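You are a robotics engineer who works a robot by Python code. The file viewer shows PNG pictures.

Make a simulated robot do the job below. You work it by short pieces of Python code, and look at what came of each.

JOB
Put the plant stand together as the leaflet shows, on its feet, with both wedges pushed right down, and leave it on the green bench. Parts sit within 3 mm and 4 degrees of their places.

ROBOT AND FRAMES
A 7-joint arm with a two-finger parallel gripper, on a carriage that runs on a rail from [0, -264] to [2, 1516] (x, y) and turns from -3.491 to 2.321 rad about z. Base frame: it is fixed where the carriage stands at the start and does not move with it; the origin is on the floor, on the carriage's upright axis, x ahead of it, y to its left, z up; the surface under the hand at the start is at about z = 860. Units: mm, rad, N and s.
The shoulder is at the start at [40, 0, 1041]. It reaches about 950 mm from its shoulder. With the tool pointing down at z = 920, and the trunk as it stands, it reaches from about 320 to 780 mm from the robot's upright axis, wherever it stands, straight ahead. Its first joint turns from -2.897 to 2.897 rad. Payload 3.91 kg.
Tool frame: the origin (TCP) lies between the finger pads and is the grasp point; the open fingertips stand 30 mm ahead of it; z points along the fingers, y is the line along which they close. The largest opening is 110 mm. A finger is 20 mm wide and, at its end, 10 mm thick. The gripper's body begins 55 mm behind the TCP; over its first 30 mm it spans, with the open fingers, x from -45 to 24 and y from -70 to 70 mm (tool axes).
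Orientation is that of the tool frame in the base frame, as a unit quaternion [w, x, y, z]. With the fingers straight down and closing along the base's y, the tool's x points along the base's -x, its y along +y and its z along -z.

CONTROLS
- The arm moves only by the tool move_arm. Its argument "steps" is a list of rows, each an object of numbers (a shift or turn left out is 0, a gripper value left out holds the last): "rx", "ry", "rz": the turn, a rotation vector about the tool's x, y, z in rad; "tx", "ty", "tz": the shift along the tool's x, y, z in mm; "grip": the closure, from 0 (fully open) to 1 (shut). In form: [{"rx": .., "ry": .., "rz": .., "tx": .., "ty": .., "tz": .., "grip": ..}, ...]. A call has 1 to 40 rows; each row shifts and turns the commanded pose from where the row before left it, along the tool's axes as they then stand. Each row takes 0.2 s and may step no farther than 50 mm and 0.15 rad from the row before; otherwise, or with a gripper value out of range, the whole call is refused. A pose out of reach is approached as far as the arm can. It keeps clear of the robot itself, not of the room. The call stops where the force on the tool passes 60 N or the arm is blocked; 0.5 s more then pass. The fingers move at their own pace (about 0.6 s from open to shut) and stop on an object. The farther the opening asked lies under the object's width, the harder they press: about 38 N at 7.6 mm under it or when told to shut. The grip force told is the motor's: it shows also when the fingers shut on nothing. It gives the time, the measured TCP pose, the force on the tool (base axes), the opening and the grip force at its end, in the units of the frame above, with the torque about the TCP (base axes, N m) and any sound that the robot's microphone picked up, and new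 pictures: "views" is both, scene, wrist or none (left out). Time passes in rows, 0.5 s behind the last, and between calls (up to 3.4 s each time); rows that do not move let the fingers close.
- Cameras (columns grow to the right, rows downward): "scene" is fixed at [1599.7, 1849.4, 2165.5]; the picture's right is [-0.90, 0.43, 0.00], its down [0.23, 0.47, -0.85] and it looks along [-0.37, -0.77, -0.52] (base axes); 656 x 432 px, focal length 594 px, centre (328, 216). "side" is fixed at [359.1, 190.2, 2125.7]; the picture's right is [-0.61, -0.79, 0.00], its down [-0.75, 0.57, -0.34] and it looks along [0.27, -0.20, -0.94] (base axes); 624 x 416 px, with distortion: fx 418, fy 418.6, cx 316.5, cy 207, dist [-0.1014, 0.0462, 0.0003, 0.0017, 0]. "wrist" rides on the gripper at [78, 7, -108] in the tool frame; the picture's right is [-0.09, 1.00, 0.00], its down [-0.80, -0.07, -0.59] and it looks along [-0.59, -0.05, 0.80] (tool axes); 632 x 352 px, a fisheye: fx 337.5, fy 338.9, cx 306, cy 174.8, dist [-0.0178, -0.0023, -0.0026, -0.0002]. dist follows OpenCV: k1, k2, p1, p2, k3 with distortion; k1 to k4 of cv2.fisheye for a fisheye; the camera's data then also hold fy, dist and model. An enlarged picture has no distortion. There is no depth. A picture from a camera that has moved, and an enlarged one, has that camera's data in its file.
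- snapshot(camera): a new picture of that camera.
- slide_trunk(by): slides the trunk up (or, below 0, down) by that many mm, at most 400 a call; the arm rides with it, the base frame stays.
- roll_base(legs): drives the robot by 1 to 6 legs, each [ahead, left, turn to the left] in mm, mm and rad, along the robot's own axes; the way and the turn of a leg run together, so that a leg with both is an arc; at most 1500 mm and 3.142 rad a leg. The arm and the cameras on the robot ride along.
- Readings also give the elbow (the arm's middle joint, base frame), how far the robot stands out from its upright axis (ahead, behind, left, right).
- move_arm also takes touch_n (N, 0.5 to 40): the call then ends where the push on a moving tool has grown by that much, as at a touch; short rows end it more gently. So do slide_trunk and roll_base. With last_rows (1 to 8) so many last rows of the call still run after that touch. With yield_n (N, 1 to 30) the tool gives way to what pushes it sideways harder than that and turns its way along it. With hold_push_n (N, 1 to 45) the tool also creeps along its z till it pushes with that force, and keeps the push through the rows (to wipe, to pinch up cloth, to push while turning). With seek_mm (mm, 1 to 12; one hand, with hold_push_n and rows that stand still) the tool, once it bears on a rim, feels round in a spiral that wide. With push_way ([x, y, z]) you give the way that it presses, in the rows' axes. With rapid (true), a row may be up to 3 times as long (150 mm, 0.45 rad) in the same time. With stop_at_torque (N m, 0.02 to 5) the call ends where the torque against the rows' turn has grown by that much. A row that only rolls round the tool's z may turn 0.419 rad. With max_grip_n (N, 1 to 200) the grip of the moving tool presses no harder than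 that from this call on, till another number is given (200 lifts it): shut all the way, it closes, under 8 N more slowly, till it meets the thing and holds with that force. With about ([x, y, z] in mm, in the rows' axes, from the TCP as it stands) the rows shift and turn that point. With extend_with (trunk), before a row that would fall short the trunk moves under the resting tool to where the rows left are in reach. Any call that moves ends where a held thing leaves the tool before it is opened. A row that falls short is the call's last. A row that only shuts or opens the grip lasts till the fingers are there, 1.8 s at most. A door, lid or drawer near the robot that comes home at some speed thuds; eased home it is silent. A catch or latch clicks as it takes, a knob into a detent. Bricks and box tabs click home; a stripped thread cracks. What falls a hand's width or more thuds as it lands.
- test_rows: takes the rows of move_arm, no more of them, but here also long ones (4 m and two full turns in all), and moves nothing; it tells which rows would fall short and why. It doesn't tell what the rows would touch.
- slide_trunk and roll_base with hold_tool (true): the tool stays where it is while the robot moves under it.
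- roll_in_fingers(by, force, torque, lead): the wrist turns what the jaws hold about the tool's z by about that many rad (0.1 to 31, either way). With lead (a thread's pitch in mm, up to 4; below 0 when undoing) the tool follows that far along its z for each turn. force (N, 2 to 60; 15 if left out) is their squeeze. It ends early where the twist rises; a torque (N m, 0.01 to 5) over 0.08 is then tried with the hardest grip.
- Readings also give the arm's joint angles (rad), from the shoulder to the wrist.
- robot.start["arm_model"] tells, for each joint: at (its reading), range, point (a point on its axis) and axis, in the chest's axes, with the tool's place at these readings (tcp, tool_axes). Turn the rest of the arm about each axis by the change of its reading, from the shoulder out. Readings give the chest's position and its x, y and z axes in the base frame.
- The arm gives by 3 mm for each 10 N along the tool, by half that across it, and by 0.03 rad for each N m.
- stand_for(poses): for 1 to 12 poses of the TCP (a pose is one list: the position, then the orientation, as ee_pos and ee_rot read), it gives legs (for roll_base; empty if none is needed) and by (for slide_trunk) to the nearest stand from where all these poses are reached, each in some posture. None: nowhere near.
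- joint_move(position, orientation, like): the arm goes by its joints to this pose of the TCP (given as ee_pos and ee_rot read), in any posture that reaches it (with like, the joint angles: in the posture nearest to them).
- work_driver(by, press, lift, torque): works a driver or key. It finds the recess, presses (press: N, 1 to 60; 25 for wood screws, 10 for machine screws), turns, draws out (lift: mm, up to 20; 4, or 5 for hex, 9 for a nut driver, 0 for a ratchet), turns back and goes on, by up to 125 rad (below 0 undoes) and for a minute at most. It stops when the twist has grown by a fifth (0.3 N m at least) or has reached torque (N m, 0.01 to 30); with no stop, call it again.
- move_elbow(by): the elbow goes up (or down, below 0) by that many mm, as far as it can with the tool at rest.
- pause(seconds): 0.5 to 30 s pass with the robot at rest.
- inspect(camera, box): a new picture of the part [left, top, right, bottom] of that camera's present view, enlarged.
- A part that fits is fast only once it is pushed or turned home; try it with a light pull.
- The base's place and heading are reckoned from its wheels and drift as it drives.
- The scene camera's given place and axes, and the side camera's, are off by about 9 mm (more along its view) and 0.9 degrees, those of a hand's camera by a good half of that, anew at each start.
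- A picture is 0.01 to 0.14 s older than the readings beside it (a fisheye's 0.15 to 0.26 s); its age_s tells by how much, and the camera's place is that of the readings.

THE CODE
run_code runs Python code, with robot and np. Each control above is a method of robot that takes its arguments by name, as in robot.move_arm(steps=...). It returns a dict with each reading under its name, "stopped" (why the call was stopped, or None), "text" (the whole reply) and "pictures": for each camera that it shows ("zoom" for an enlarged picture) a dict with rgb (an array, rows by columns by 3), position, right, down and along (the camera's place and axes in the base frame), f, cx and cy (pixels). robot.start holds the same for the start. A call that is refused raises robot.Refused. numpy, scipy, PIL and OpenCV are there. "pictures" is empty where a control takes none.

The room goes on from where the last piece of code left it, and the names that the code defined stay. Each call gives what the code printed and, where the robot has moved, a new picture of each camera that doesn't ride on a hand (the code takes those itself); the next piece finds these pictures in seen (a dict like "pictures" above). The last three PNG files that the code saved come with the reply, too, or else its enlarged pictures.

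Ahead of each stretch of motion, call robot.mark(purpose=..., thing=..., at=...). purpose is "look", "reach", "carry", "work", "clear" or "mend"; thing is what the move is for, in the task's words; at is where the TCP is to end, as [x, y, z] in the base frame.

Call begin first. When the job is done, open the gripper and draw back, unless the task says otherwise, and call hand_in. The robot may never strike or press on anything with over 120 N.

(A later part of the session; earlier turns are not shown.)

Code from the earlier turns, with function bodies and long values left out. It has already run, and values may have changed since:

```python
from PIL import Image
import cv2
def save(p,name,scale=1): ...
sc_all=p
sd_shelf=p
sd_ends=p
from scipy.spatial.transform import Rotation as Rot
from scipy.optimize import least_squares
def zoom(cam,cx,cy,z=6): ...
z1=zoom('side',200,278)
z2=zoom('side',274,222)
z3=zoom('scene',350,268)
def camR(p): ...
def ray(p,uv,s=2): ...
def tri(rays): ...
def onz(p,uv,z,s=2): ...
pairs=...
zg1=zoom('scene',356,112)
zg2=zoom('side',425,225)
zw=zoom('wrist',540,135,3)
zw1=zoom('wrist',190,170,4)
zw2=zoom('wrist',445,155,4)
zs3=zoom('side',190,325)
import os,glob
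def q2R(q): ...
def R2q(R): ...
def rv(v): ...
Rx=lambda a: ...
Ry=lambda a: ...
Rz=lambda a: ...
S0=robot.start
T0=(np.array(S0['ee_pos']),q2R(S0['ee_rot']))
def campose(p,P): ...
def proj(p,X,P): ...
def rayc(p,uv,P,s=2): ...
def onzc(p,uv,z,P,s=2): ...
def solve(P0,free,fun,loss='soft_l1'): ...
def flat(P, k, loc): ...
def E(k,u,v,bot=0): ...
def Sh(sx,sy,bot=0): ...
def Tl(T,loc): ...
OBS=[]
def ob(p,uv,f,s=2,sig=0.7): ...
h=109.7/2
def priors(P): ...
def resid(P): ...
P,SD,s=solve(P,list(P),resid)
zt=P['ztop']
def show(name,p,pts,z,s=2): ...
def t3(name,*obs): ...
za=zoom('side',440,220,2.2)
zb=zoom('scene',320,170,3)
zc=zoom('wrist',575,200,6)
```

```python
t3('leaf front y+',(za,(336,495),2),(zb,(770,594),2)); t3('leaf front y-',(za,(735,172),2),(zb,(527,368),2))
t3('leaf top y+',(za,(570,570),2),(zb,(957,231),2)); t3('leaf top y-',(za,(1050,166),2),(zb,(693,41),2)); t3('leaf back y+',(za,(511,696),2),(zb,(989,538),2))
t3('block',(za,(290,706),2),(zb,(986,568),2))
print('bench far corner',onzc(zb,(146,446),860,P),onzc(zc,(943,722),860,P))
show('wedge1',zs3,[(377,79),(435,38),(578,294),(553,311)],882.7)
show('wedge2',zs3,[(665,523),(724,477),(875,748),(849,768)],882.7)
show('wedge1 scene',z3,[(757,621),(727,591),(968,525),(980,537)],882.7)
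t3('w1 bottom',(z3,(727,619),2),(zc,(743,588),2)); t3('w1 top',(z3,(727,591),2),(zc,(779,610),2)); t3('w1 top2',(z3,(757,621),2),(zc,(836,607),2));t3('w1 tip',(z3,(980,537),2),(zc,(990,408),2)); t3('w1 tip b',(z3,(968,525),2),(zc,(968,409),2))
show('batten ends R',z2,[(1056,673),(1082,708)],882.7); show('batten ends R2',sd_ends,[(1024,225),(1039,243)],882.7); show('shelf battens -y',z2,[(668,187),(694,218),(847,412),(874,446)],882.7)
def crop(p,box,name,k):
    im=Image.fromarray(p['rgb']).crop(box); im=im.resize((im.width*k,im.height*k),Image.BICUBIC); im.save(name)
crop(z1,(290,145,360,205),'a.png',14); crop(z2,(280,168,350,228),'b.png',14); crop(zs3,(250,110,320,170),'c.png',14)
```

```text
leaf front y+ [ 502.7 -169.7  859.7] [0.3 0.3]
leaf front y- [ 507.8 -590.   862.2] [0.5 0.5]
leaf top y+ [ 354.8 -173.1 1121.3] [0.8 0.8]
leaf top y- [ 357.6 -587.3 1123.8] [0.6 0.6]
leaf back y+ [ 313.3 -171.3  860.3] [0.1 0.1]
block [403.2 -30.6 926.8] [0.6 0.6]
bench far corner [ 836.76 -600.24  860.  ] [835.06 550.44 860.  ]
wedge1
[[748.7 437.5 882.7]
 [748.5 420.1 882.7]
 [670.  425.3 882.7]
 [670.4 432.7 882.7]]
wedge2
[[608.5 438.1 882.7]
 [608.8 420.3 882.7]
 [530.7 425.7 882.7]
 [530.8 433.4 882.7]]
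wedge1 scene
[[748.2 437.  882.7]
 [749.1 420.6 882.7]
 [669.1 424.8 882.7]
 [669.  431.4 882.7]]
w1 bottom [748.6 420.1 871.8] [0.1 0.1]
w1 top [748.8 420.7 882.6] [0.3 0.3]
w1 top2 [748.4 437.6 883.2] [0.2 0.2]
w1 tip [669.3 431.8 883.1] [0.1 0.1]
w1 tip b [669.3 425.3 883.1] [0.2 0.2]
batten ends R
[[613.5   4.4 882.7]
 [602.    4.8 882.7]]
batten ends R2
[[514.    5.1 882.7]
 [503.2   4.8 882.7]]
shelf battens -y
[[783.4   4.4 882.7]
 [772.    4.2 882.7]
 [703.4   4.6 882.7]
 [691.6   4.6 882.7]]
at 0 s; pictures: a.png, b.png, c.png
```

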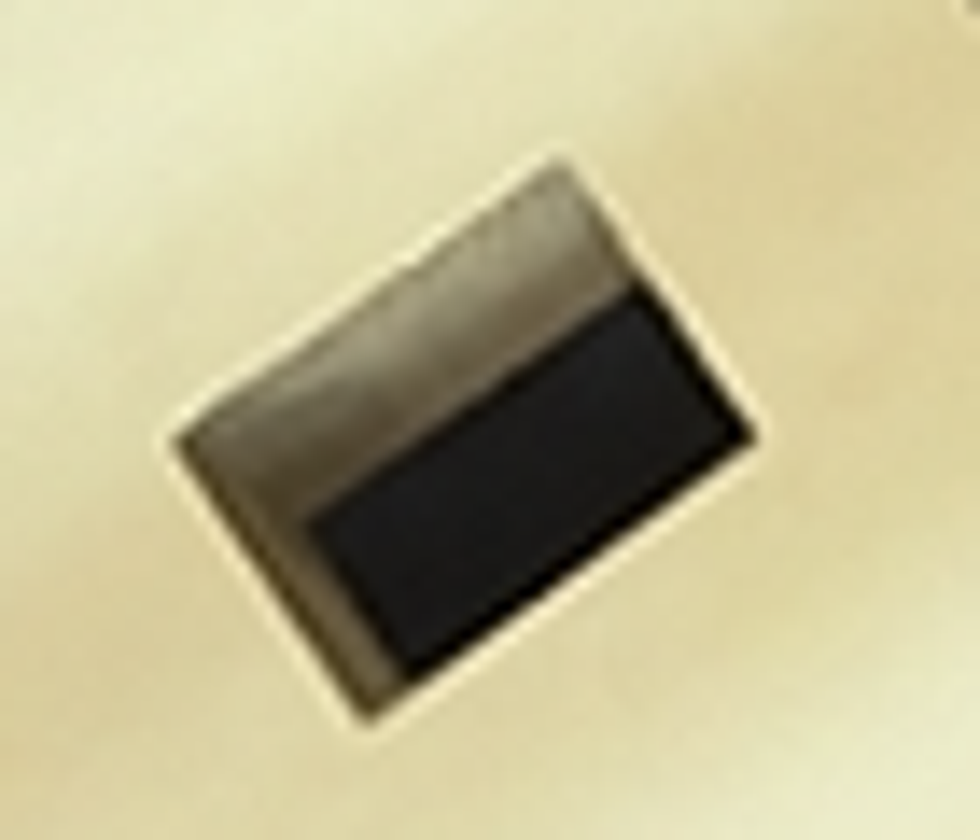

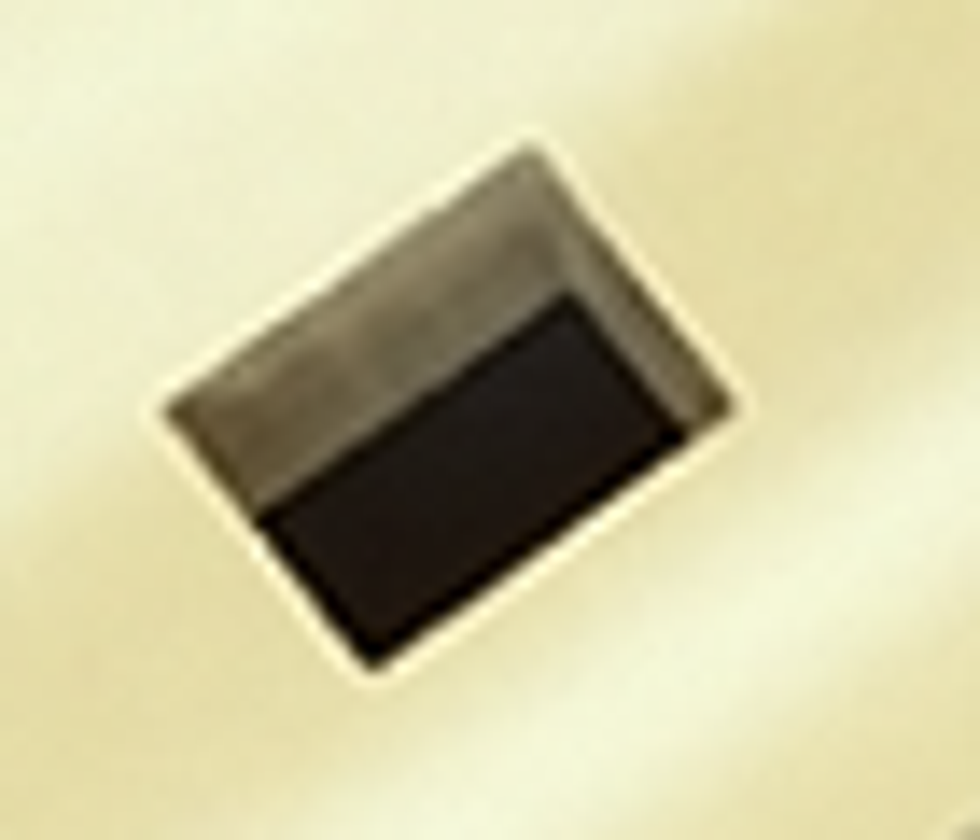

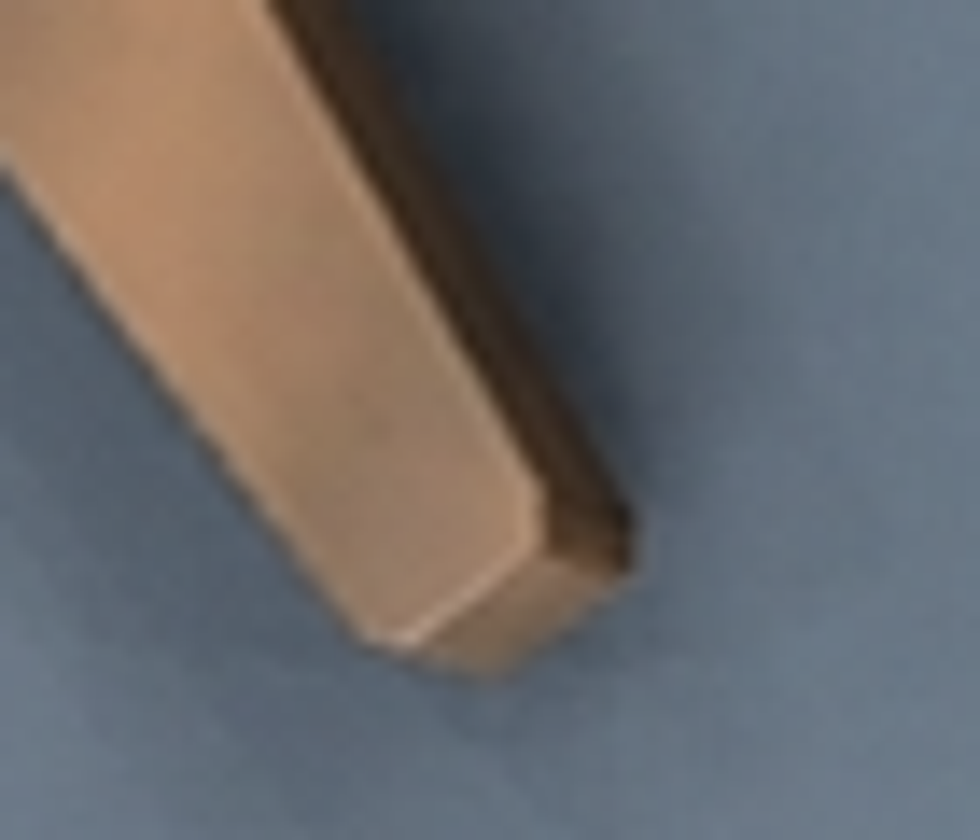

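```python
f=lambda p,o,pts,z:[onzc(p,(o[0]+u/14,o[1]+v/14),z,P,1).round(1) for u,v in pts]
print('hole+ top',f(z1,(290,145),[(168,440),(560,153),(762,438),(368,728)],zt))
print('hole+ bottom',f(z1,(290,145),[(308,523),(405,682),(635,283)],zt-18))
print('hole- top',f(z2,(280,168),[(158,410),(532,140),(740,408),(373,676)],zt))
print('hole- bottom',f(z2,(280,168),[(568,290),(688,436),(255,520)],zt-18))
print('wedge tip',f(zs3,(250,110),[(265,0),(542,495),(542,545),(402,648),(362,630),(0,165)],882.7))
print('mortise R',[onzc(sd_ends,uv,zt,P).round(1) for uv in [(727,257),(762,231),(828,319),(795,345)]])
zl=zoom('scene',328,166,12); save(zl,'a.png',2)
zl2=zoom('scene',338,176,12); save(zl2,'b.png',2)
```

```text
hole+ top [array([745.4, 326. , 900.7]), array([745.4, 308.9, 900.7]), array([732.1, 308.8, 900.7]), array([732. , 325.9, 900.7])]
hole+ bottom [array([745.2, 325.6, 882.7]), array([738. , 326. , 882.7]), array([745.3, 311.2, 882.7])]
hole- top [array([744.6,  58.6, 900.7]), array([744.6,  41.4, 900.7]), array([731.4,  41.5, 900.7]), array([731.4,  58.4, 900.7])]
hole- bottom [array([744.6,  41.7, 882.7]), array([737.1,  41.6, 882.7]), array([744.5,  56.4, 882.7])]
wedge tip [array([692.2, 423.6, 882.7]), array([670.8, 425. , 882.7]), array([669.3, 426. , 882.7]), array([669.4, 432. , 882.7]), array([670.8, 432.8, 882.7]), array([693.2, 434.4, 882.7])]
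mortise R [array([583.4, 123.1, 900.7]), array([583.2, 103.5, 900.7]), array([532.9, 104. , 900.7]), array([532.8, 122.7, 900.7])]
at 0 s; pictures: a.png, b.png
```

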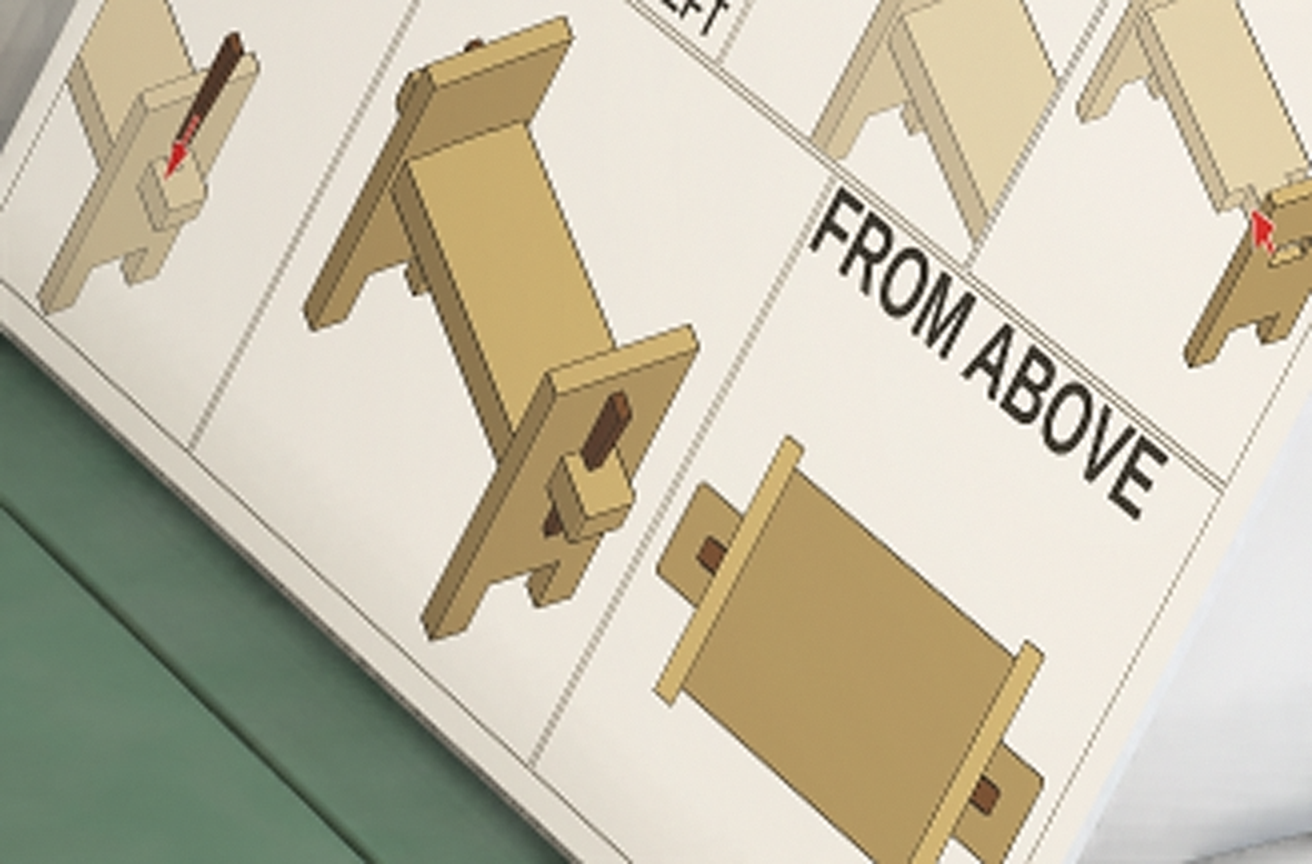

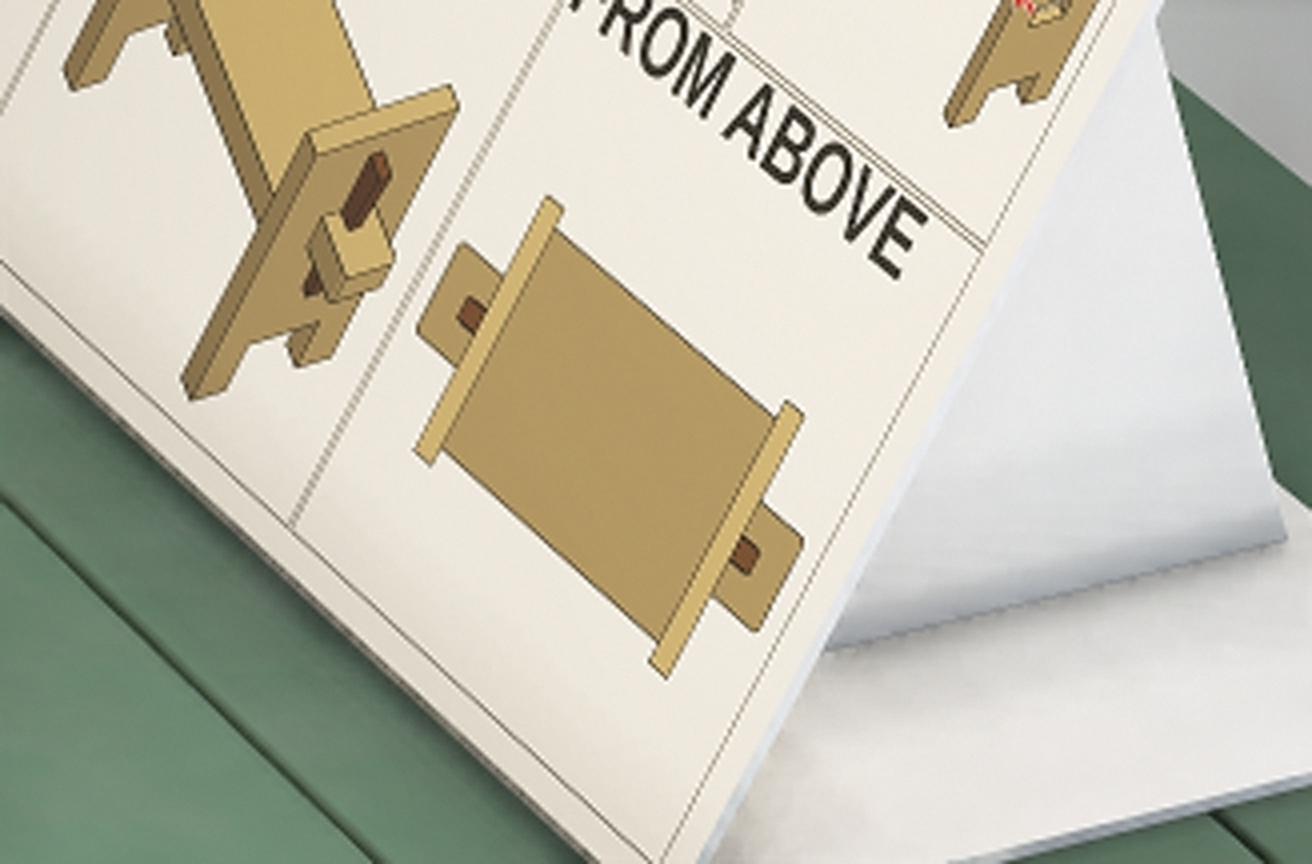

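```python
from scipy.spatial import ConvexHull
from scipy.ndimage import map_coordinates, gaussian_filter
def boxv(x0,x1,y0,y1,z0,z1): return np.array([[x,y,z] for x in (x0,x1) for y in (y0,y1) for z in (z0,z1)],float)
def prism(poly,z0,z1):
    e=[];n=len(poly)
    for i in range(n):
        a,b=poly[i],poly[(i+1)%n]
        e+=[[[*a,z0],[*b,z0]],[[*a,z1],[*b,z1]],[[*a,z0],[*a,z1]]]
    return e
def geo(kind,P):
    if kind=='end':
        w,n,m,hh,t=P['EW']/2,P['NW']/2,P['MW']/2,P['MH']/2,P['ET']/2; top,ft=P['Etop'],-P['Efoot']; nd=ft+P['ND']
        e=prism([(-w,ft),(-n,ft),(-n,nd),(n,nd),(n,ft),(w,ft),(w,top),(-w,top)],-t,t)+prism([(-m,-hh),(m,-hh),(m,hh),(-m,hh)],-t,t)
        v=lambda:[boxv(-w,-n,ft,nd,-t,t),boxv(n,w,ft,nd,-t,t),boxv(-w,w,nd,-hh,-t,t),boxv(-w,w,hh,top,-t,t),boxv(-w,-m,-hh,hh,-t,t),boxv(m,w,-hh,hh,-t,t)]
    elif kind=='shelf':
        w,l,t,a=P['SW']/2,P['SL']/2,P['ST']/2,P['TW']/2; L=l+P['TL']; c=L-10; ch=P['CH']; hw=P['HW']/2; h0,h1=l+P['H0'],l+P['H1']
        e=[]
        for s in (1,-1):
            for z in (-t,t):
                e+=[[[s*w,-l,z],[s*w,l,z]]]
                for q in (1,-1):
                    e+=[[[q*w,s*l,z],[q*a,s*l,z]],[[q*a,s*l,z],[q*a,s*c,z]],[[q*a,s*c,z],[q*(a-ch),s*L,z-np.sign(z)*ch]]]
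                e+=[[[-a+ch,s*L,z-np.sign(z)*ch],[a-ch,s*L,z-np.sign(z)*ch]]]
            for q in (1,-1): e+=[[[q*w,s*l,-t],[q*w,s*l,t]],[[q*(a-ch),s*L,-t+ch],[q*(a-ch),s*L,t-ch]]]
            e+=prism([(-hw,s*h0),(hw,s*h0),(hw,s*h1),(-hw,s*h1)],-t,t)
        def v():
            o=[boxv(-w,w,-l,l,-t,t)]
            for s in (1,-1):
                o+=[boxv(-a,a,s*l,s*h0,-t,t),boxv(-a,-hw,s*h0,s*h1,-t,t),boxv(hw,a,s*h0,s*h1,-t,t),np.r_[boxv(-a,a,s*h1,s*c,-t,t),boxv(-a+ch,a-ch,s*L,s*L,-t+ch,t-ch)]]
            return o
    elif kind=='wedge':  # origin: middle of the head; +x toward the head; y across the taper
        a,b,L,t=P['WH']/2,P['WT']/2,P['WL'],P['WZ']/2
        poly=[(0,-a),(0,a),(-L+1.5,b),(-L,b-1),(-L,-b+1),(-L+1.5,-b)]
        e=prism(poly,-t,t); v=lambda:[np.array([[*q,z] for q in poly for z in (-t,t)])]
    elif kind=='box':
        e=prism([(P['mat'][0],P['mat'][2]),(P['mat'][1],P['mat'][2]),(P['mat'][1],P['mat'][3]),(P['mat'][0],P['mat'][3])],-10,0)
        e=[x for x in e if x[0][2]==0 and x[1][2]==0]; v=lambda:[boxv(*P['mat'],-10,0)]
    return np.array(e,float),v
def gripper_hulls(T,op):
    h=op/2; V=[boxv(-12,12,h,h+11,0,30),boxv(-12,12,-h-11,-h,0,30),boxv(-14,14,h,h+16,-60,0),boxv(-14,14,-h-16,-h,-60,0),boxv(-26,26,-56,56,-110,-54),boxv(-46,0,-20,20,-100,-54),boxv(-42,42,-42,42,-250,-110)]
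    return [v@T[1].T+T[0] for v in V]
def hidden(X,o,hulls):
    hid=np.zeros(len(X),bool); D=o-X; Ln=np.linalg.norm(D,axis=1); D=D/Ln[:,None]
    for eq in hulls:
        n,d=eq[:,:3],eq[:,3]+0.05
        num=-(X@n.T+d); den=D@n.T
        with np.errstate(all='ignore'): t=num/den
        tin=np.where(den<-1e-9,t,-np.inf).max(1); tout=np.where(den>1e-9,t,np.inf).min(1)
        par=((abs(den)<=1e-9)&(num<0)).any(1)
        hid|=(~par)&(np.minimum(tout,Ln-25)>np.maximum(tin,0)+0.02)
    return hid
def hulls_of(bodies,P,p):
    H=[]
    for kind,f in bodies:
        o,R=f(P); H+=[ConvexHull(v@R.T+o).equations for v in geo(kind,P)[1]()]
    if 'tool' in p: H+=[ConvexHull(v).equations for v in gripper_hulls(p['tool'],p.get('op',110))]
    return H
def samples(p,bodies,P,step=7,only=None):
    H=hulls_of(bodies,P,p); oc=campose(p,P)[0]; Rc=campose(p,P)[1]; out=[]; hh,ww=p['rgb'].shape[:2]
    for bi,(kind,f) in enumerate(bodies):
        if only is not None and bi not in only: continue
        o,R=f(P); e=geo(kind,P)[0]; W=e@R.T+o; I=[];Tt=[]
        for i,(a,b) in enumerate(W):
            if min((a-oc)@Rc[:,2],(b-oc)@Rc[:,2])<15: continue
            l=np.linalg.norm(np.diff(proj(p,[a,b],P),axis=0))
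            if l<7: continue
            n=int(min(60,max(1,(l-5)//step))); t=(3+(l-6)*(np.arange(n)+.5)/n)/l
            I+=[i]*n; Tt+=list(t)
        if not I: continue
        I=np.array(I);Tt=np.array(Tt); X=W[I,0]+Tt[:,None]*(W[I,1]-W[I,0]); uv=proj(p,X,P)
        ok=(uv[:,0]>6)&(uv[:,0]<ww-6)&(uv[:,1]>6)&(uv[:,1]<hh-6)
        ok[ok]&=~hidden(X[ok],oc,H)
        if 'mask' in p: ok[ok]&=p['mask'](uv[ok])
        if ok.any():
            d=W[I,1]-W[I,0]; d/=np.linalg.norm(d,axis=1)[:,None]; tg=proj(p,X+d*.1,P)-uv; tg/=np.linalg.norm(tg,axis=1)[:,None]
            out.append(dict(b=bi,I=I[ok],t=Tt[ok],uv=uv[ok],n=np.c_[-tg[ok,1],tg[ok,0]]))
    return out
def search(p,S,r,thr=9):
    if 'g' not in p: p['g']=[gaussian_filter(p['rgb'][:,:,c].astype(float),0.6) for c in range(3)]
    ts=np.arange(-r-1,r+1.01,.25); allu=np.concatenate([s['uv'] for s in S]) if S else None; alln=np.concatenate([s['n'] for s in S]) if S else None
    for s in S:
        uv,n=s['uv'],s['n']; tg=np.c_[n[:,1],-n[:,0]]; prof=0
        for k in (-2,-1,0,1,2):
            Q=uv[:,None]+k*tg[:,None]+ts[None,:,None]*n[:,None]-.5
            prof=prof+np.stack([map_coordinates(g,[Q[...,1],Q[...,0]],order=1,mode='nearest') for g in p['g']],-1)/5
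        G=np.linalg.norm(prof[:,4:]-prof[:,:-4],axis=2); tt=ts[2:-2]
        G=gaussian_filter(G,(0,1.2))
        Wt=G*np.exp(-tt**2/(2*(r*.7)**2)); pk=np.zeros_like(G,bool); pk[:,1:-1]=(G[:,1:-1]>=G[:,:-2])&(G[:,1:-1]>G[:,2:])
        j=np.argmax(Wt*pk,1); j=np.clip(j,1,len(tt)-2); i=np.arange(len(j)); a,b,c=G[i,j-1],G[i,j],G[i,j+1]
        off=tt[j]+.25*np.clip(.5*(a-c)/np.minimum(a-2*b+c,-1e-6),-1,1)
        D=allu[None]-uv[:,None]; dn=abs((D*n[:,None]).sum(2)); dt=abs((D*tg[:,None]).sum(2)); parl=abs(n@alln.T)>.9
        near=(parl&(dn>.3)&(dn<3.0)&(dt<7)).any(1)
        s['ok']=pk[i,j]&(b>thr)&~near; s['m']=uv+off[:,None]*n; s['off']=off; s['w']=np.clip(b/30,.3,1)
    return S
def edge_res(M,P,sig=0.6):
    out=[];G={}
    for p,bodies,S in M:
        for s in S:
            k=s['ok']
            if not k.any(): continue
            kind,f=bodies[s['b']]
            if kind not in G: G[kind]=geo(kind,P)[0]
            e=G[kind]; o,R=f(P); I=s['I'][k]; X=(e[I,0]+s['t'][k,None]*(e[I,1]-e[I,0]))@R.T+o
            out.append(((proj(p,X,P)-s['m'][k])*s['n'][k]).sum(1)*s['w'][k]/sig/p.get('soft',1))
    return np.concatenate(out)
def efit(P,free,views,extra=lambda P:np.zeros(0),radii=(5,3,2,2),verbose=True):
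    for r in radii:
        M=[(v[0],v[1],search(v[0],samples(v[0],v[1],P,only=v[2] if len(v)>2 else None),r)) for v in views]
        P,SD,s=solve(P,free,lambda P:np.r_[edge_res(M,P),extra(P)],loss='cauchy')
    e=edge_res(M,P,1)
    if verbose:
        print('n',len(e),'med|e| px',np.median(abs(e)).round(2),[sum(int(s['ok'].sum()) for s in m[2]) for m in M])
        for k in free: print(' ',k,np.round(P[k],2),'+-',np.round(SD[k],2))
    return P
def overlay(p,bodies,P,name,k=2,box=None):
    im=np.array(Image.fromarray(p['rgb']).resize((p['rgb'].shape[1]*k,p['rgb'].shape[0]*k),Image.BICUBIC))
    for s in samples(p,bodies,P,step=4):
        for u in s['uv']: cv2.circle(im,(int(round((u[0]*k-.5)*16)),int(round((u[1]*k-.5)*16))),16,(255,0,0),-1,cv2.LINE_AA,4)
    im=Image.fromarray(im)
    if box: im=im.crop([b*k for b in box])
    im.save(name)
def flatpose(k,th): return lambda P:(np.array([P[k][0],P[k][1],P['ztop']-P[th]/2]),Rz(np.radians(P[k][2])))
def wflat(k): return lambda P:(np.array([P[k][0],P[k][1],P['zmat']+P['WZ']/2]),Rz(np.radians(P[k][2])))
P.update(TW=50.,TL=60.,CH=1.5,HW=13.3,H0=15.,H1=32.,WH=17.5,WT=7.8,WL=80.,WZ=12.,zmat=870.7,W1=np.array([748.7,428.8,0]),W2=np.array([608.7,429.1,0]),mat=np.array([459.,817.7,-5.5,492.7]),ET=18.,ST=18.,MH=19.,MW=51.)
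bS,bR,bL,bW1,bW2=('shelf',flatpose('S','ST')),('end',flatpose('R','ET')),('end',flatpose('L','ET')),('wedge',wflat('W1')),('wedge',wflat('W2'))
bM=('box',lambda P:(np.array([0,0,P['zmat']]),np.eye(3)))
B0=[bS,bR,bL,bW1,bW2,bM]
zs4=zoom('side',240,315); zs5=zoom('side',300,277); z4=zoom('scene',345,228); z5=zoom('scene',390,255)
for z in (zw,zw2,zc): z['op']=110; z['soft']=2
V0=[(z,B0) for z in (z1,z2,zs3,zs4,zs5,z3,z4,z5,zw,zc)]
FOBS=OBS[-7:]
def fres(P): return np.r_[np.concatenate([(proj(p,f(P),P)[0]-uv)/sig for p,uv,f,sig in FOBS]),priors(P)]
import time; t0=time.time()
P=efit(P,list(P),V0,fres,radii=(4,2.5,2)); print(time.time()-t0)
overlay(z3,B0,P,'a.png'); overlay(zs4,B0,P,'b.png'); overlay(zc,B0,P,'c.png')
```

```text
n 4374 med|e| px 0.09 [288, 256, 279, 336, 330, 544, 583, 582, 613, 563]
  scene [-1.21 -0.9  29.92  0.26  1.58  0.32] +- [ 1.83  3.03 16.44  0.02  0.02  0.01]
  side [ 8.76  4.54 14.42 -0.23  0.28  0.53] +- [2.24 1.34 6.09 0.06 0.06 0.02]
  wrist [-5.02 -4.25 -1.79  0.01  0.29 -0.09] +- [0.28 0.36 0.73 0.03 0.03 0.03]
  ztop 902.91 +- 2.15
  S [735.6  179.9   -0.02] +- [2.48 2.54 0.02]
  R [557.64 110.17  -0.04] +- [1.34 2.08 0.03]
  L [557.67 293.03  -0.01] +- [1.35 3.27 0.02]
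  EW 138.2 +- 0.91
  NW 69.4 +- 0.46
  MW 50.35 +- 0.34
  MH 18.69 +- 0.14
  Etop 55.02 +- 0.36
  Efoot 93.19 +- 0.61
  ND 27.7 +- 0.19
  ET 17.05 +- 0.12
  SW 118.47 +- 0.78
  SL 217.49 +- 1.43
  ST 17.08 +- 0.13
  TW 49.5 +- 0.33
  TL 61.37 +- 0.41
  CH 1.7 +- 0.08
  HW 13.07 +- 0.15
  H0 15.06 +- 0.17
  H1 31.77 +- 0.27
  WH 17.47 +- 0.14
  WT 7.97 +- 0.11
  WL 78.98 +- 0.55
  WZ 11.94 +- 0.1
  zmat 873.25 +- 2.33
  W1 [745.53 422.36   0.07] +- [2.55 4.13 0.09]
  W2 [607.1  422.38   0.08] +- [1.66 4.13 0.09]
  mat [458.98 814.44  -7.31 486.49] +- [0.77 2.99 1.33 4.55]
45.92783737182617
at 0 s; pictures: a.png, b.png, c.png
```

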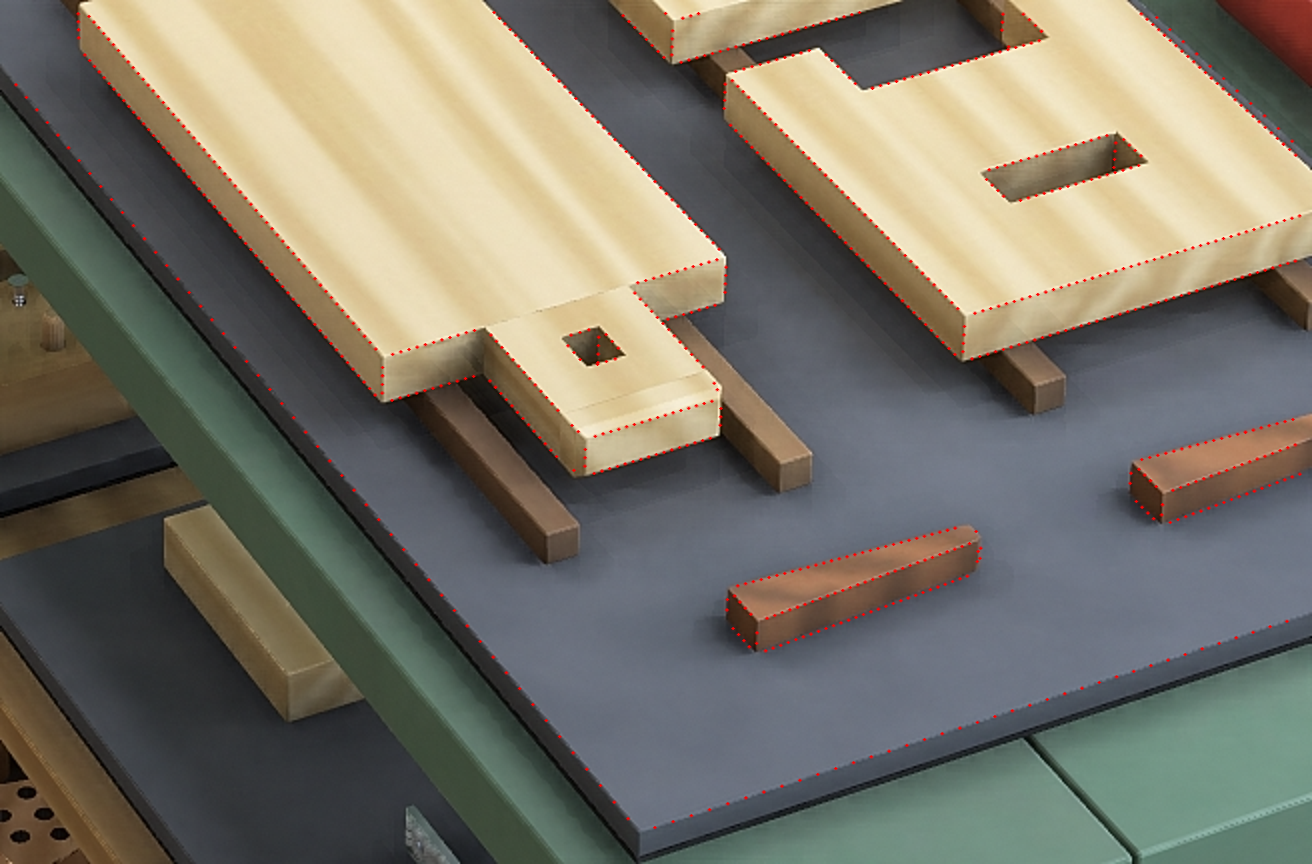

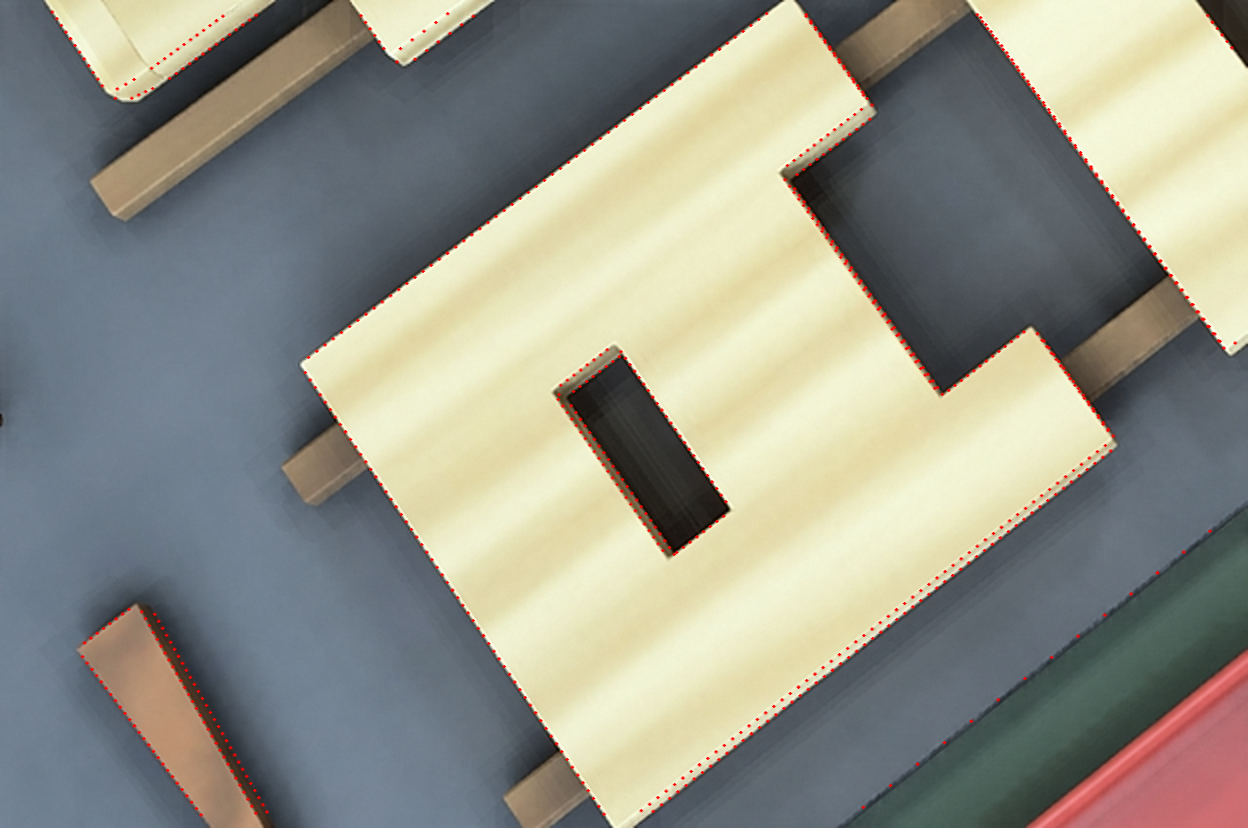

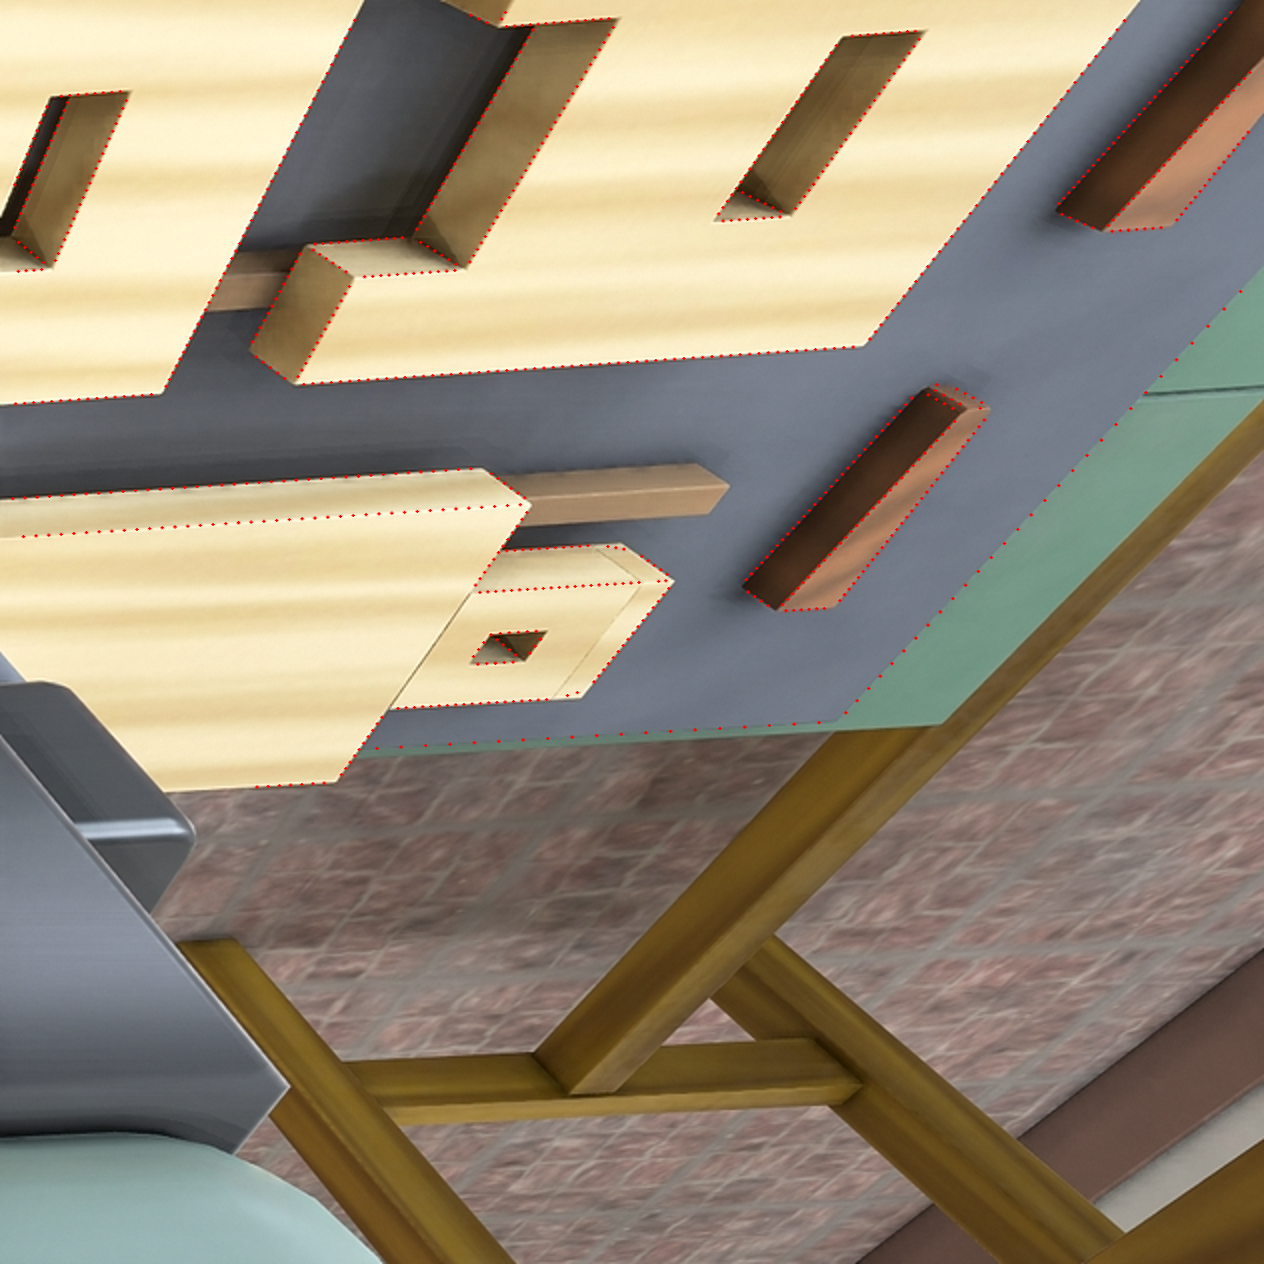

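```python
def quad(r,n=9): return np.tile(np.atleast_1d(r)/np.sqrt(n),n)   # keeps a prior out of the robust loss
def fres(P): return np.r_[quad(np.concatenate([(proj(p,f(P),P)[0]-uv)/sig for p,uv,f,sig in FOBS]),4),quad(priors(P),25),quad([(P['SL']-220)/.3,(P['EW']-140)/.3])]
P=efit(P,list(P),V0,fres,radii=(2,))
AM=S0['arm_model']; q0=np.array(AM['at']); AX=np.array(AM['axis']); AX/=np.linalg.norm(AX,axis=1)[:,None]; PT=np.array(AM['point']); RNG=np.array(AM['range'])
def fk(q,chest):
    R=np.eye(3); t=np.zeros(3); pts=[]
    for i in range(7):
        pts.append(R@PT[i]+t+chest)
        Ri=rv(AX[i]*(q[i]-q0[i])); t=t+R@(PT[i]-Ri@PT[i]); R=R@Ri
    return R@np.array(AM['tcp'])+t+chest, R@np.array(AM['tool_axes']).T, pts
def ik(p,R,chest,qs):
    def f(q):
        a,b,_=fk(q,chest); return np.r_[(a-p),200*Rot.from_matrix(b@R.T).as_rotvec(),1.0*(q-qs),2*q[2]]
    s=least_squares(f,np.clip(qs,RNG[:,0]+.01,RNG[:,1]-.01),bounds=(RNG[:,0],RNG[:,1])); return s.x,np.linalg.norm(s.fun[:6])
def toolR(z,x):
    z=np.array(z,float);z/=np.linalg.norm(z);x=np.array(x,float);x=x-z*(x@z);x/=np.linalg.norm(x); return np.c_[x,np.cross(z,x),z]
d=np.radians
RDy=toolR([0,0,-1],[0,-1,0]); RDx=toolR([0,0,-1],[-1,0,0])
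plan=[('shelf pick',[738,345,910],Rx(d(-45))@RDy),('shelf mid',[660,320,1120],RDy),('shelf in',[559,285,1190],Rx(d(45))@RDy),('R pick',[611,33,912],RDy),('R on',[611,218,1245],RDy),
('lay start',[559,315,1195],Rx(d(-80))@RDy),('lay mid',[559,110,1190],Rx(d(-35))@RDy),('lay end',[559,-110,975],Rx(d(15))@RDy),
('w2 pick',[612,429,892],Ry(d(45))@RDx),('w mid',[600,150,1100],RDx),('w2 in',[545,-90,1035],Ry(d(-45))@RDx),('B grip',[559,190,1025],RDx),('B end',[605,-90,1000],RDx),('w1 pick',[740,429,901],RDx),('w mid',[600,150,1100],Ry(d(-45))@RDx),('w1 in',[580,-75,1024],Ry(d(-90))@RDx)]
for yc in (315,):
    ch=np.array([0,yc,1131.]); q=q0.copy()
    for n,p,R in plan:
        q,e=ik(np.array(p,float),R,ch,q); pts=fk(q,ch)[2]; print(f'{n:10s}',q.round(2),round(e,1),'elbow',pts[3].round(),'wrist',pts[5].round(),'z',R[:,2].round(2))
```

```text
n 4374 med|e| px 0.09 [288, 256, 279, 336, 330, 544, 583, 582, 613, 563]
  scene [-3.82  4.18  1.17  0.26  1.58  0.32] +- [1.08 1.07 2.95 0.02 0.02 0.01]
  side [ 5.4   3.49  3.82 -0.23  0.28  0.53] +- [1.29 1.21 1.27 0.05 0.05 0.02]
  wrist [-5.08 -4.18 -2.4   0.    0.3  -0.09] +- [0.29 0.3  0.68 0.03 0.03 0.03]
  ztop 899.33 +- 0.78
  S [739.9  184.3   -0.02] +- [0.64 0.56 0.02]
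  R [559.9  113.77  -0.04] +- [0.51 0.49 0.03]
  L [559.93 298.73  -0.01] +- [0.52 0.67 0.02]
  EW 139.78 +- 0.16
  NW 70.19 +- 0.11
  MW 50.93 +- 0.11
  MH 18.91 +- 0.07
  Etop 55.65 +- 0.08
  Efoot 94.26 +- 0.13
  ND 28.02 +- 0.08
  ET 17.24 +- 0.05
  SW 119.83 +- 0.15
  SL 219.99 +- 0.25
  ST 17.28 +- 0.08
  TW 50.07 +- 0.09
  TL 62.08 +- 0.11
  CH 1.72 +- 0.08
  HW 13.22 +- 0.13
  H0 15.23 +- 0.14
  H1 32.14 +- 0.17
  WH 17.68 +- 0.09
  WT 8.06 +- 0.1
  WL 79.89 +- 0.19
  WZ 12.08 +- 0.07
  zmat 869.34 +- 0.81
  W1 [749.95 429.56   0.07] +- [0.66 0.8  0.09]
  W2 [609.92 429.57   0.08] +- [0.56 0.8  0.09]
  mat [460.1  819.65  -5.05 494.43] +- [0.47 0.71 0.41 0.87]
shelf pick [-0.27  1.35 -0.07  0.67 -0.7   1.4  -1.1 ] 0.0 elbow [ 406.  413. 1177.] wrist [ 738.  490. 1055.] z [ 0.   -0.71 -0.71]
shelf mid  [ 0.04  0.68  0.07  1.22 -0.05  1.25 -1.53] 0.0 elbow [ 307.  308. 1404.] wrist [ 660.  320. 1325.] z [ 0.  0. -1.]
shelf in   [ 0.37  0.47  0.06  1.54  0.72  1.46 -2.08] 0.0 elbow [ 233.  243. 1453.] wrist [ 559.  140. 1335.] z [ 0.    0.71 -0.71]
R pick     [ 0.39  0.97 -0.12  1.29  0.12  0.89 -2.1 ] 0.0 elbow [ 348.  183. 1315.] wrist [ 611.   33. 1117.] z [ 0.  0. -1.]
R on       [ 0.15  0.51 -0.03  1.16  0.01  1.48 -1.75] 0.0 elbow [ 255.  281. 1445.] wrist [ 611.  218. 1450.] z [ 0.  0. -1.]
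lay start  [-0.41  0.61 -0.06  1.62 -1.18  1.72 -0.86] 0.0 elbow [ 269.  413. 1420.] wrist [ 559.  517. 1231.] z [ 0.   -0.98 -0.17]
lay mid    [ 0.16  0.4  -0.01  1.59 -0.67  1.14 -1.46] 0.0 elbow [ 219.  285. 1467.] wrist [ 559.  228. 1358.] z [ 0.   -0.57 -0.82]
lay end    [ 0.8   1.11  0.14  0.84  0.07  1.38 -2.32] 0.0 elbow [ 292.   63. 1267.] wrist [ 559. -163. 1173.] z [ 0.    0.26 -0.97]
w2 pick    [-0.17  1.43 -0.05  0.56  0.16  1.93  0.14] 0.0 elbow [ 416.  378. 1148.] wrist [ 757.  429. 1037.] z [-0.71  0.   -0.71]
w mid      [ 0.25  0.59 -0.05  1.43  0.03  1.13 -0.31] 0.0 elbow [ 274.  252. 1426.] wrist [ 600.  150. 1305.] z [ 0.  0. -1.]
w2 in      [ 0.92  0.66  0.1   1.7   1.21  0.54 -1.86] 0.0 elbow [ 202.  109. 1409.] wrist [ 400.  -90. 1180.] z [ 0.71  0.   -0.71]
B grip     [ 0.1   0.57 -0.18  1.71  0.12  0.88 -0.33] 0.0 elbow [ 273.  284. 1432.] wrist [ 559.  190. 1230.] z [ 0.  0. -1.]
B end      [ 0.6   1.03 -0.06  0.9   0.06  1.21 -0.65] 0.0 elbow [ 324.  120. 1295.] wrist [ 605.  -90. 1205.] z [ 0.  0. -1.]
w1 pick    [-0.17  1.21 -0.03  0.81  0.03  1.12  0.15] 0.0 elbow [ 404.  377. 1229.] wrist [ 740.  429. 1106.] z [ 0.  0. -1.]
w mid      [ 0.37  0.35 -0.01  2.01  1.46  0.27 -1.73] 0.1 elbow [ 196.  255. 1475.] wrist [ 455.  150. 1245.] z [ 0.71  0.   -0.71]
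w1 in      [ 0.86  0.92 -0.    1.78  2.23  1.29 -2.79] 0.0 elbow [ 252.   69. 1332.] wrist [ 375.  -75. 1024.] z [ 1.  0. -0.]
at 0 s; pictures: none, as the robot has not moved
```

```python
def rep(r):
    print('t',r['t'],'stopped:',r['stopped'],'| pos',r['ee_pos'],'rot',r['ee_rot'],'| F',r['ft_force'],'M',r['wrist_torque'],'| open',r['opening'],r['gripper_force'],'| q',r['joint angles'])
robot.mark(purpose='reach',thing='shelf',at=[410,106,1264])
r=robot.roll_base(legs=[[0,315,0]]); print(r['text'])
r=robot.slide_trunk(by=90); print(r['text']); last=r
```

```text
t: 2.3
ee_pos: [411.9, 110.2, 1174.6]
ee_rot: [0.001, -0.002, 1.0, 0.0]
ft_force: [-0.3, 0.2, -0.2]
wrist_torque: [-0.05, 0.03, -0.01]
opening: 109.7
gripper_force: 0.0
joint angles: [0.438, 0.073, -0.08, 1.707, 0.005, 1.361, -0.518]
elbow: [98.0, 286.3, 1416.5]
trunk travel left (down, up): [-486.0, 104.0]
robot x, y, heading: [-2.3, 318.2, 0.002]
stands out: [464.0, 209.0, 1409.0, 792.0]
chest position: [0.5, 318.0, 1041.2]
chest axes: [[1.0, 0.0034, 0.0], [-0.0034, 1.0, -0.0001], [0.0, 0.0001, 1.0]]
t: 3.9
ee_pos: [412.3, 110.4, 1263.7]
ee_rot: [0.001, -0.002, 1.0, 0.0]
ft_force: [0.6, 0.8, -0.2]
wrist_torque: [0.01, 0.01, -0.01]
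opening: 109.7
gripper_force: 0.1
joint angles: [0.44, 0.073, -0.079, 1.707, 0.005, 1.361, -0.518]
elbow: [97.8, 288.0, 1509.6]
trunk travel left (down, up): [-576.0, 14.0]
robot x, y, heading: [1.2, 318.5, 0.008]
stands out: [464.0, 209.0, 1408.0, 793.0]
chest position: [1.3, 317.6, 1131.0]
chest axes: [[1.0, 0.0034, 0.0], [-0.0034, 1.0, 0.0], [0.0, 0.0, 1.0]]
at 4 s; pictures: scene, side
```

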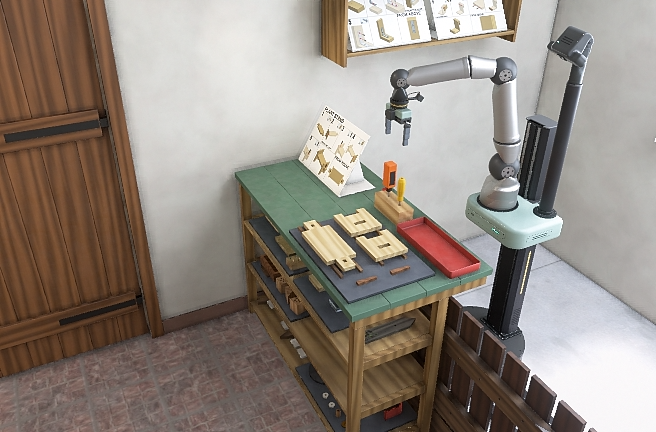

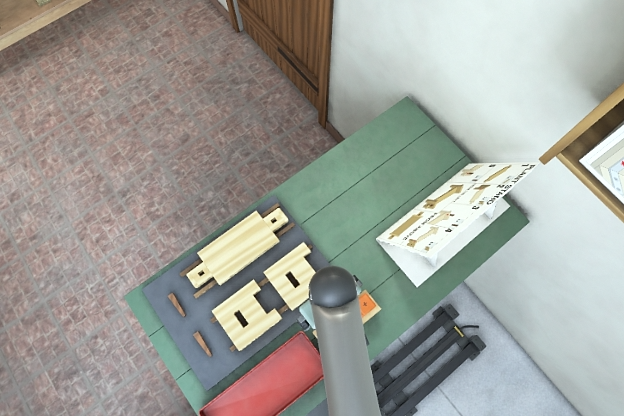

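```python
def Tof(r): return (np.array(r['ee_pos'],float),q2R(r['ee_rot']))
def zt_(cam,cx,cy,z=6):
    p=zoom(cam,cx,cy,z); p['tool']=Tof(last); p['op']=last['opening']
    if cam=='wrist': p['soft']=2
    return p
def pix(cam,X):
    # pixel of a base-frame point in the camera's full view
    p=robot.snapshot(camera=cam)['pictures'][cam]; p['cam']=cam; o,R=campose(p,P); Y=(np.atleast_2d(np.array(X,float))-o)@R
    K=np.array([[p['f'],0,p['cx']],[0,p.get('fy',p['f']),p['cy']],[0,0,1]])
    if cam=='wrist': return cv2.fisheye.projectPoints(Y[None],np.zeros(3),np.zeros(3),K,np.array(p['dist']))[0].reshape(-1,2)
    return cv2.projectPoints(Y,np.zeros(3),np.zeros(3),K,np.array(p.get('dist',np.zeros(5))))[0].reshape(-1,2)
def look(cam,X,z=6):
    u=pix(cam,X)[0]; return zt_(cam,u[0],u[1],z)
w=robot.snapshot(camera='wrist')['pictures']['wrist']; save(w,'a.png',2)
print({k:v for k,v in w.items() if k!='rgb'})
T1=Tof(last)
print('cam in tool',T1[1].T@(w['position']-T1[0]),T1[1].T@camR(w)); print('start',T0[1].T@(zw['position']-T0[0]),T0[1].T@camR(zw))
wa=look('wrist',[580,130,900],4); wb=look('wrist',[620,380,890],4)
overlay(wa,B0,P,'b.png'); overlay(wb,B0,P,'c.png')
```

```text
{'position': array([ 335.3,  118.3, 1373.2]), 'right': array([0.08, 1.  , 0.  ]), 'down': array([ 0.8 , -0.07,  0.59]), 'along': array([ 0.59, -0.05, -0.81]), 'f': 337.5, 'cx': 306.0, 'cy': 174.8, 'fy': 338.9, 'dist': array([-0.02, -0.  , -0.  , -0.  ]), 'model': 'fisheye', 'age_s': 0.174}
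cam in tool [  76.75    8.21 -109.65] [[-0.09 -0.8  -0.59]
 [ 1.   -0.07 -0.05]
 [-0.   -0.59  0.81]]
start [  77.52    7.1  -108.15] [[-0.09 -0.8  -0.59]
 [ 1.   -0.07 -0.05]
 [-0.   -0.6   0.8 ]]
at 4 s; pictures: a.png, b.png, c.png
```

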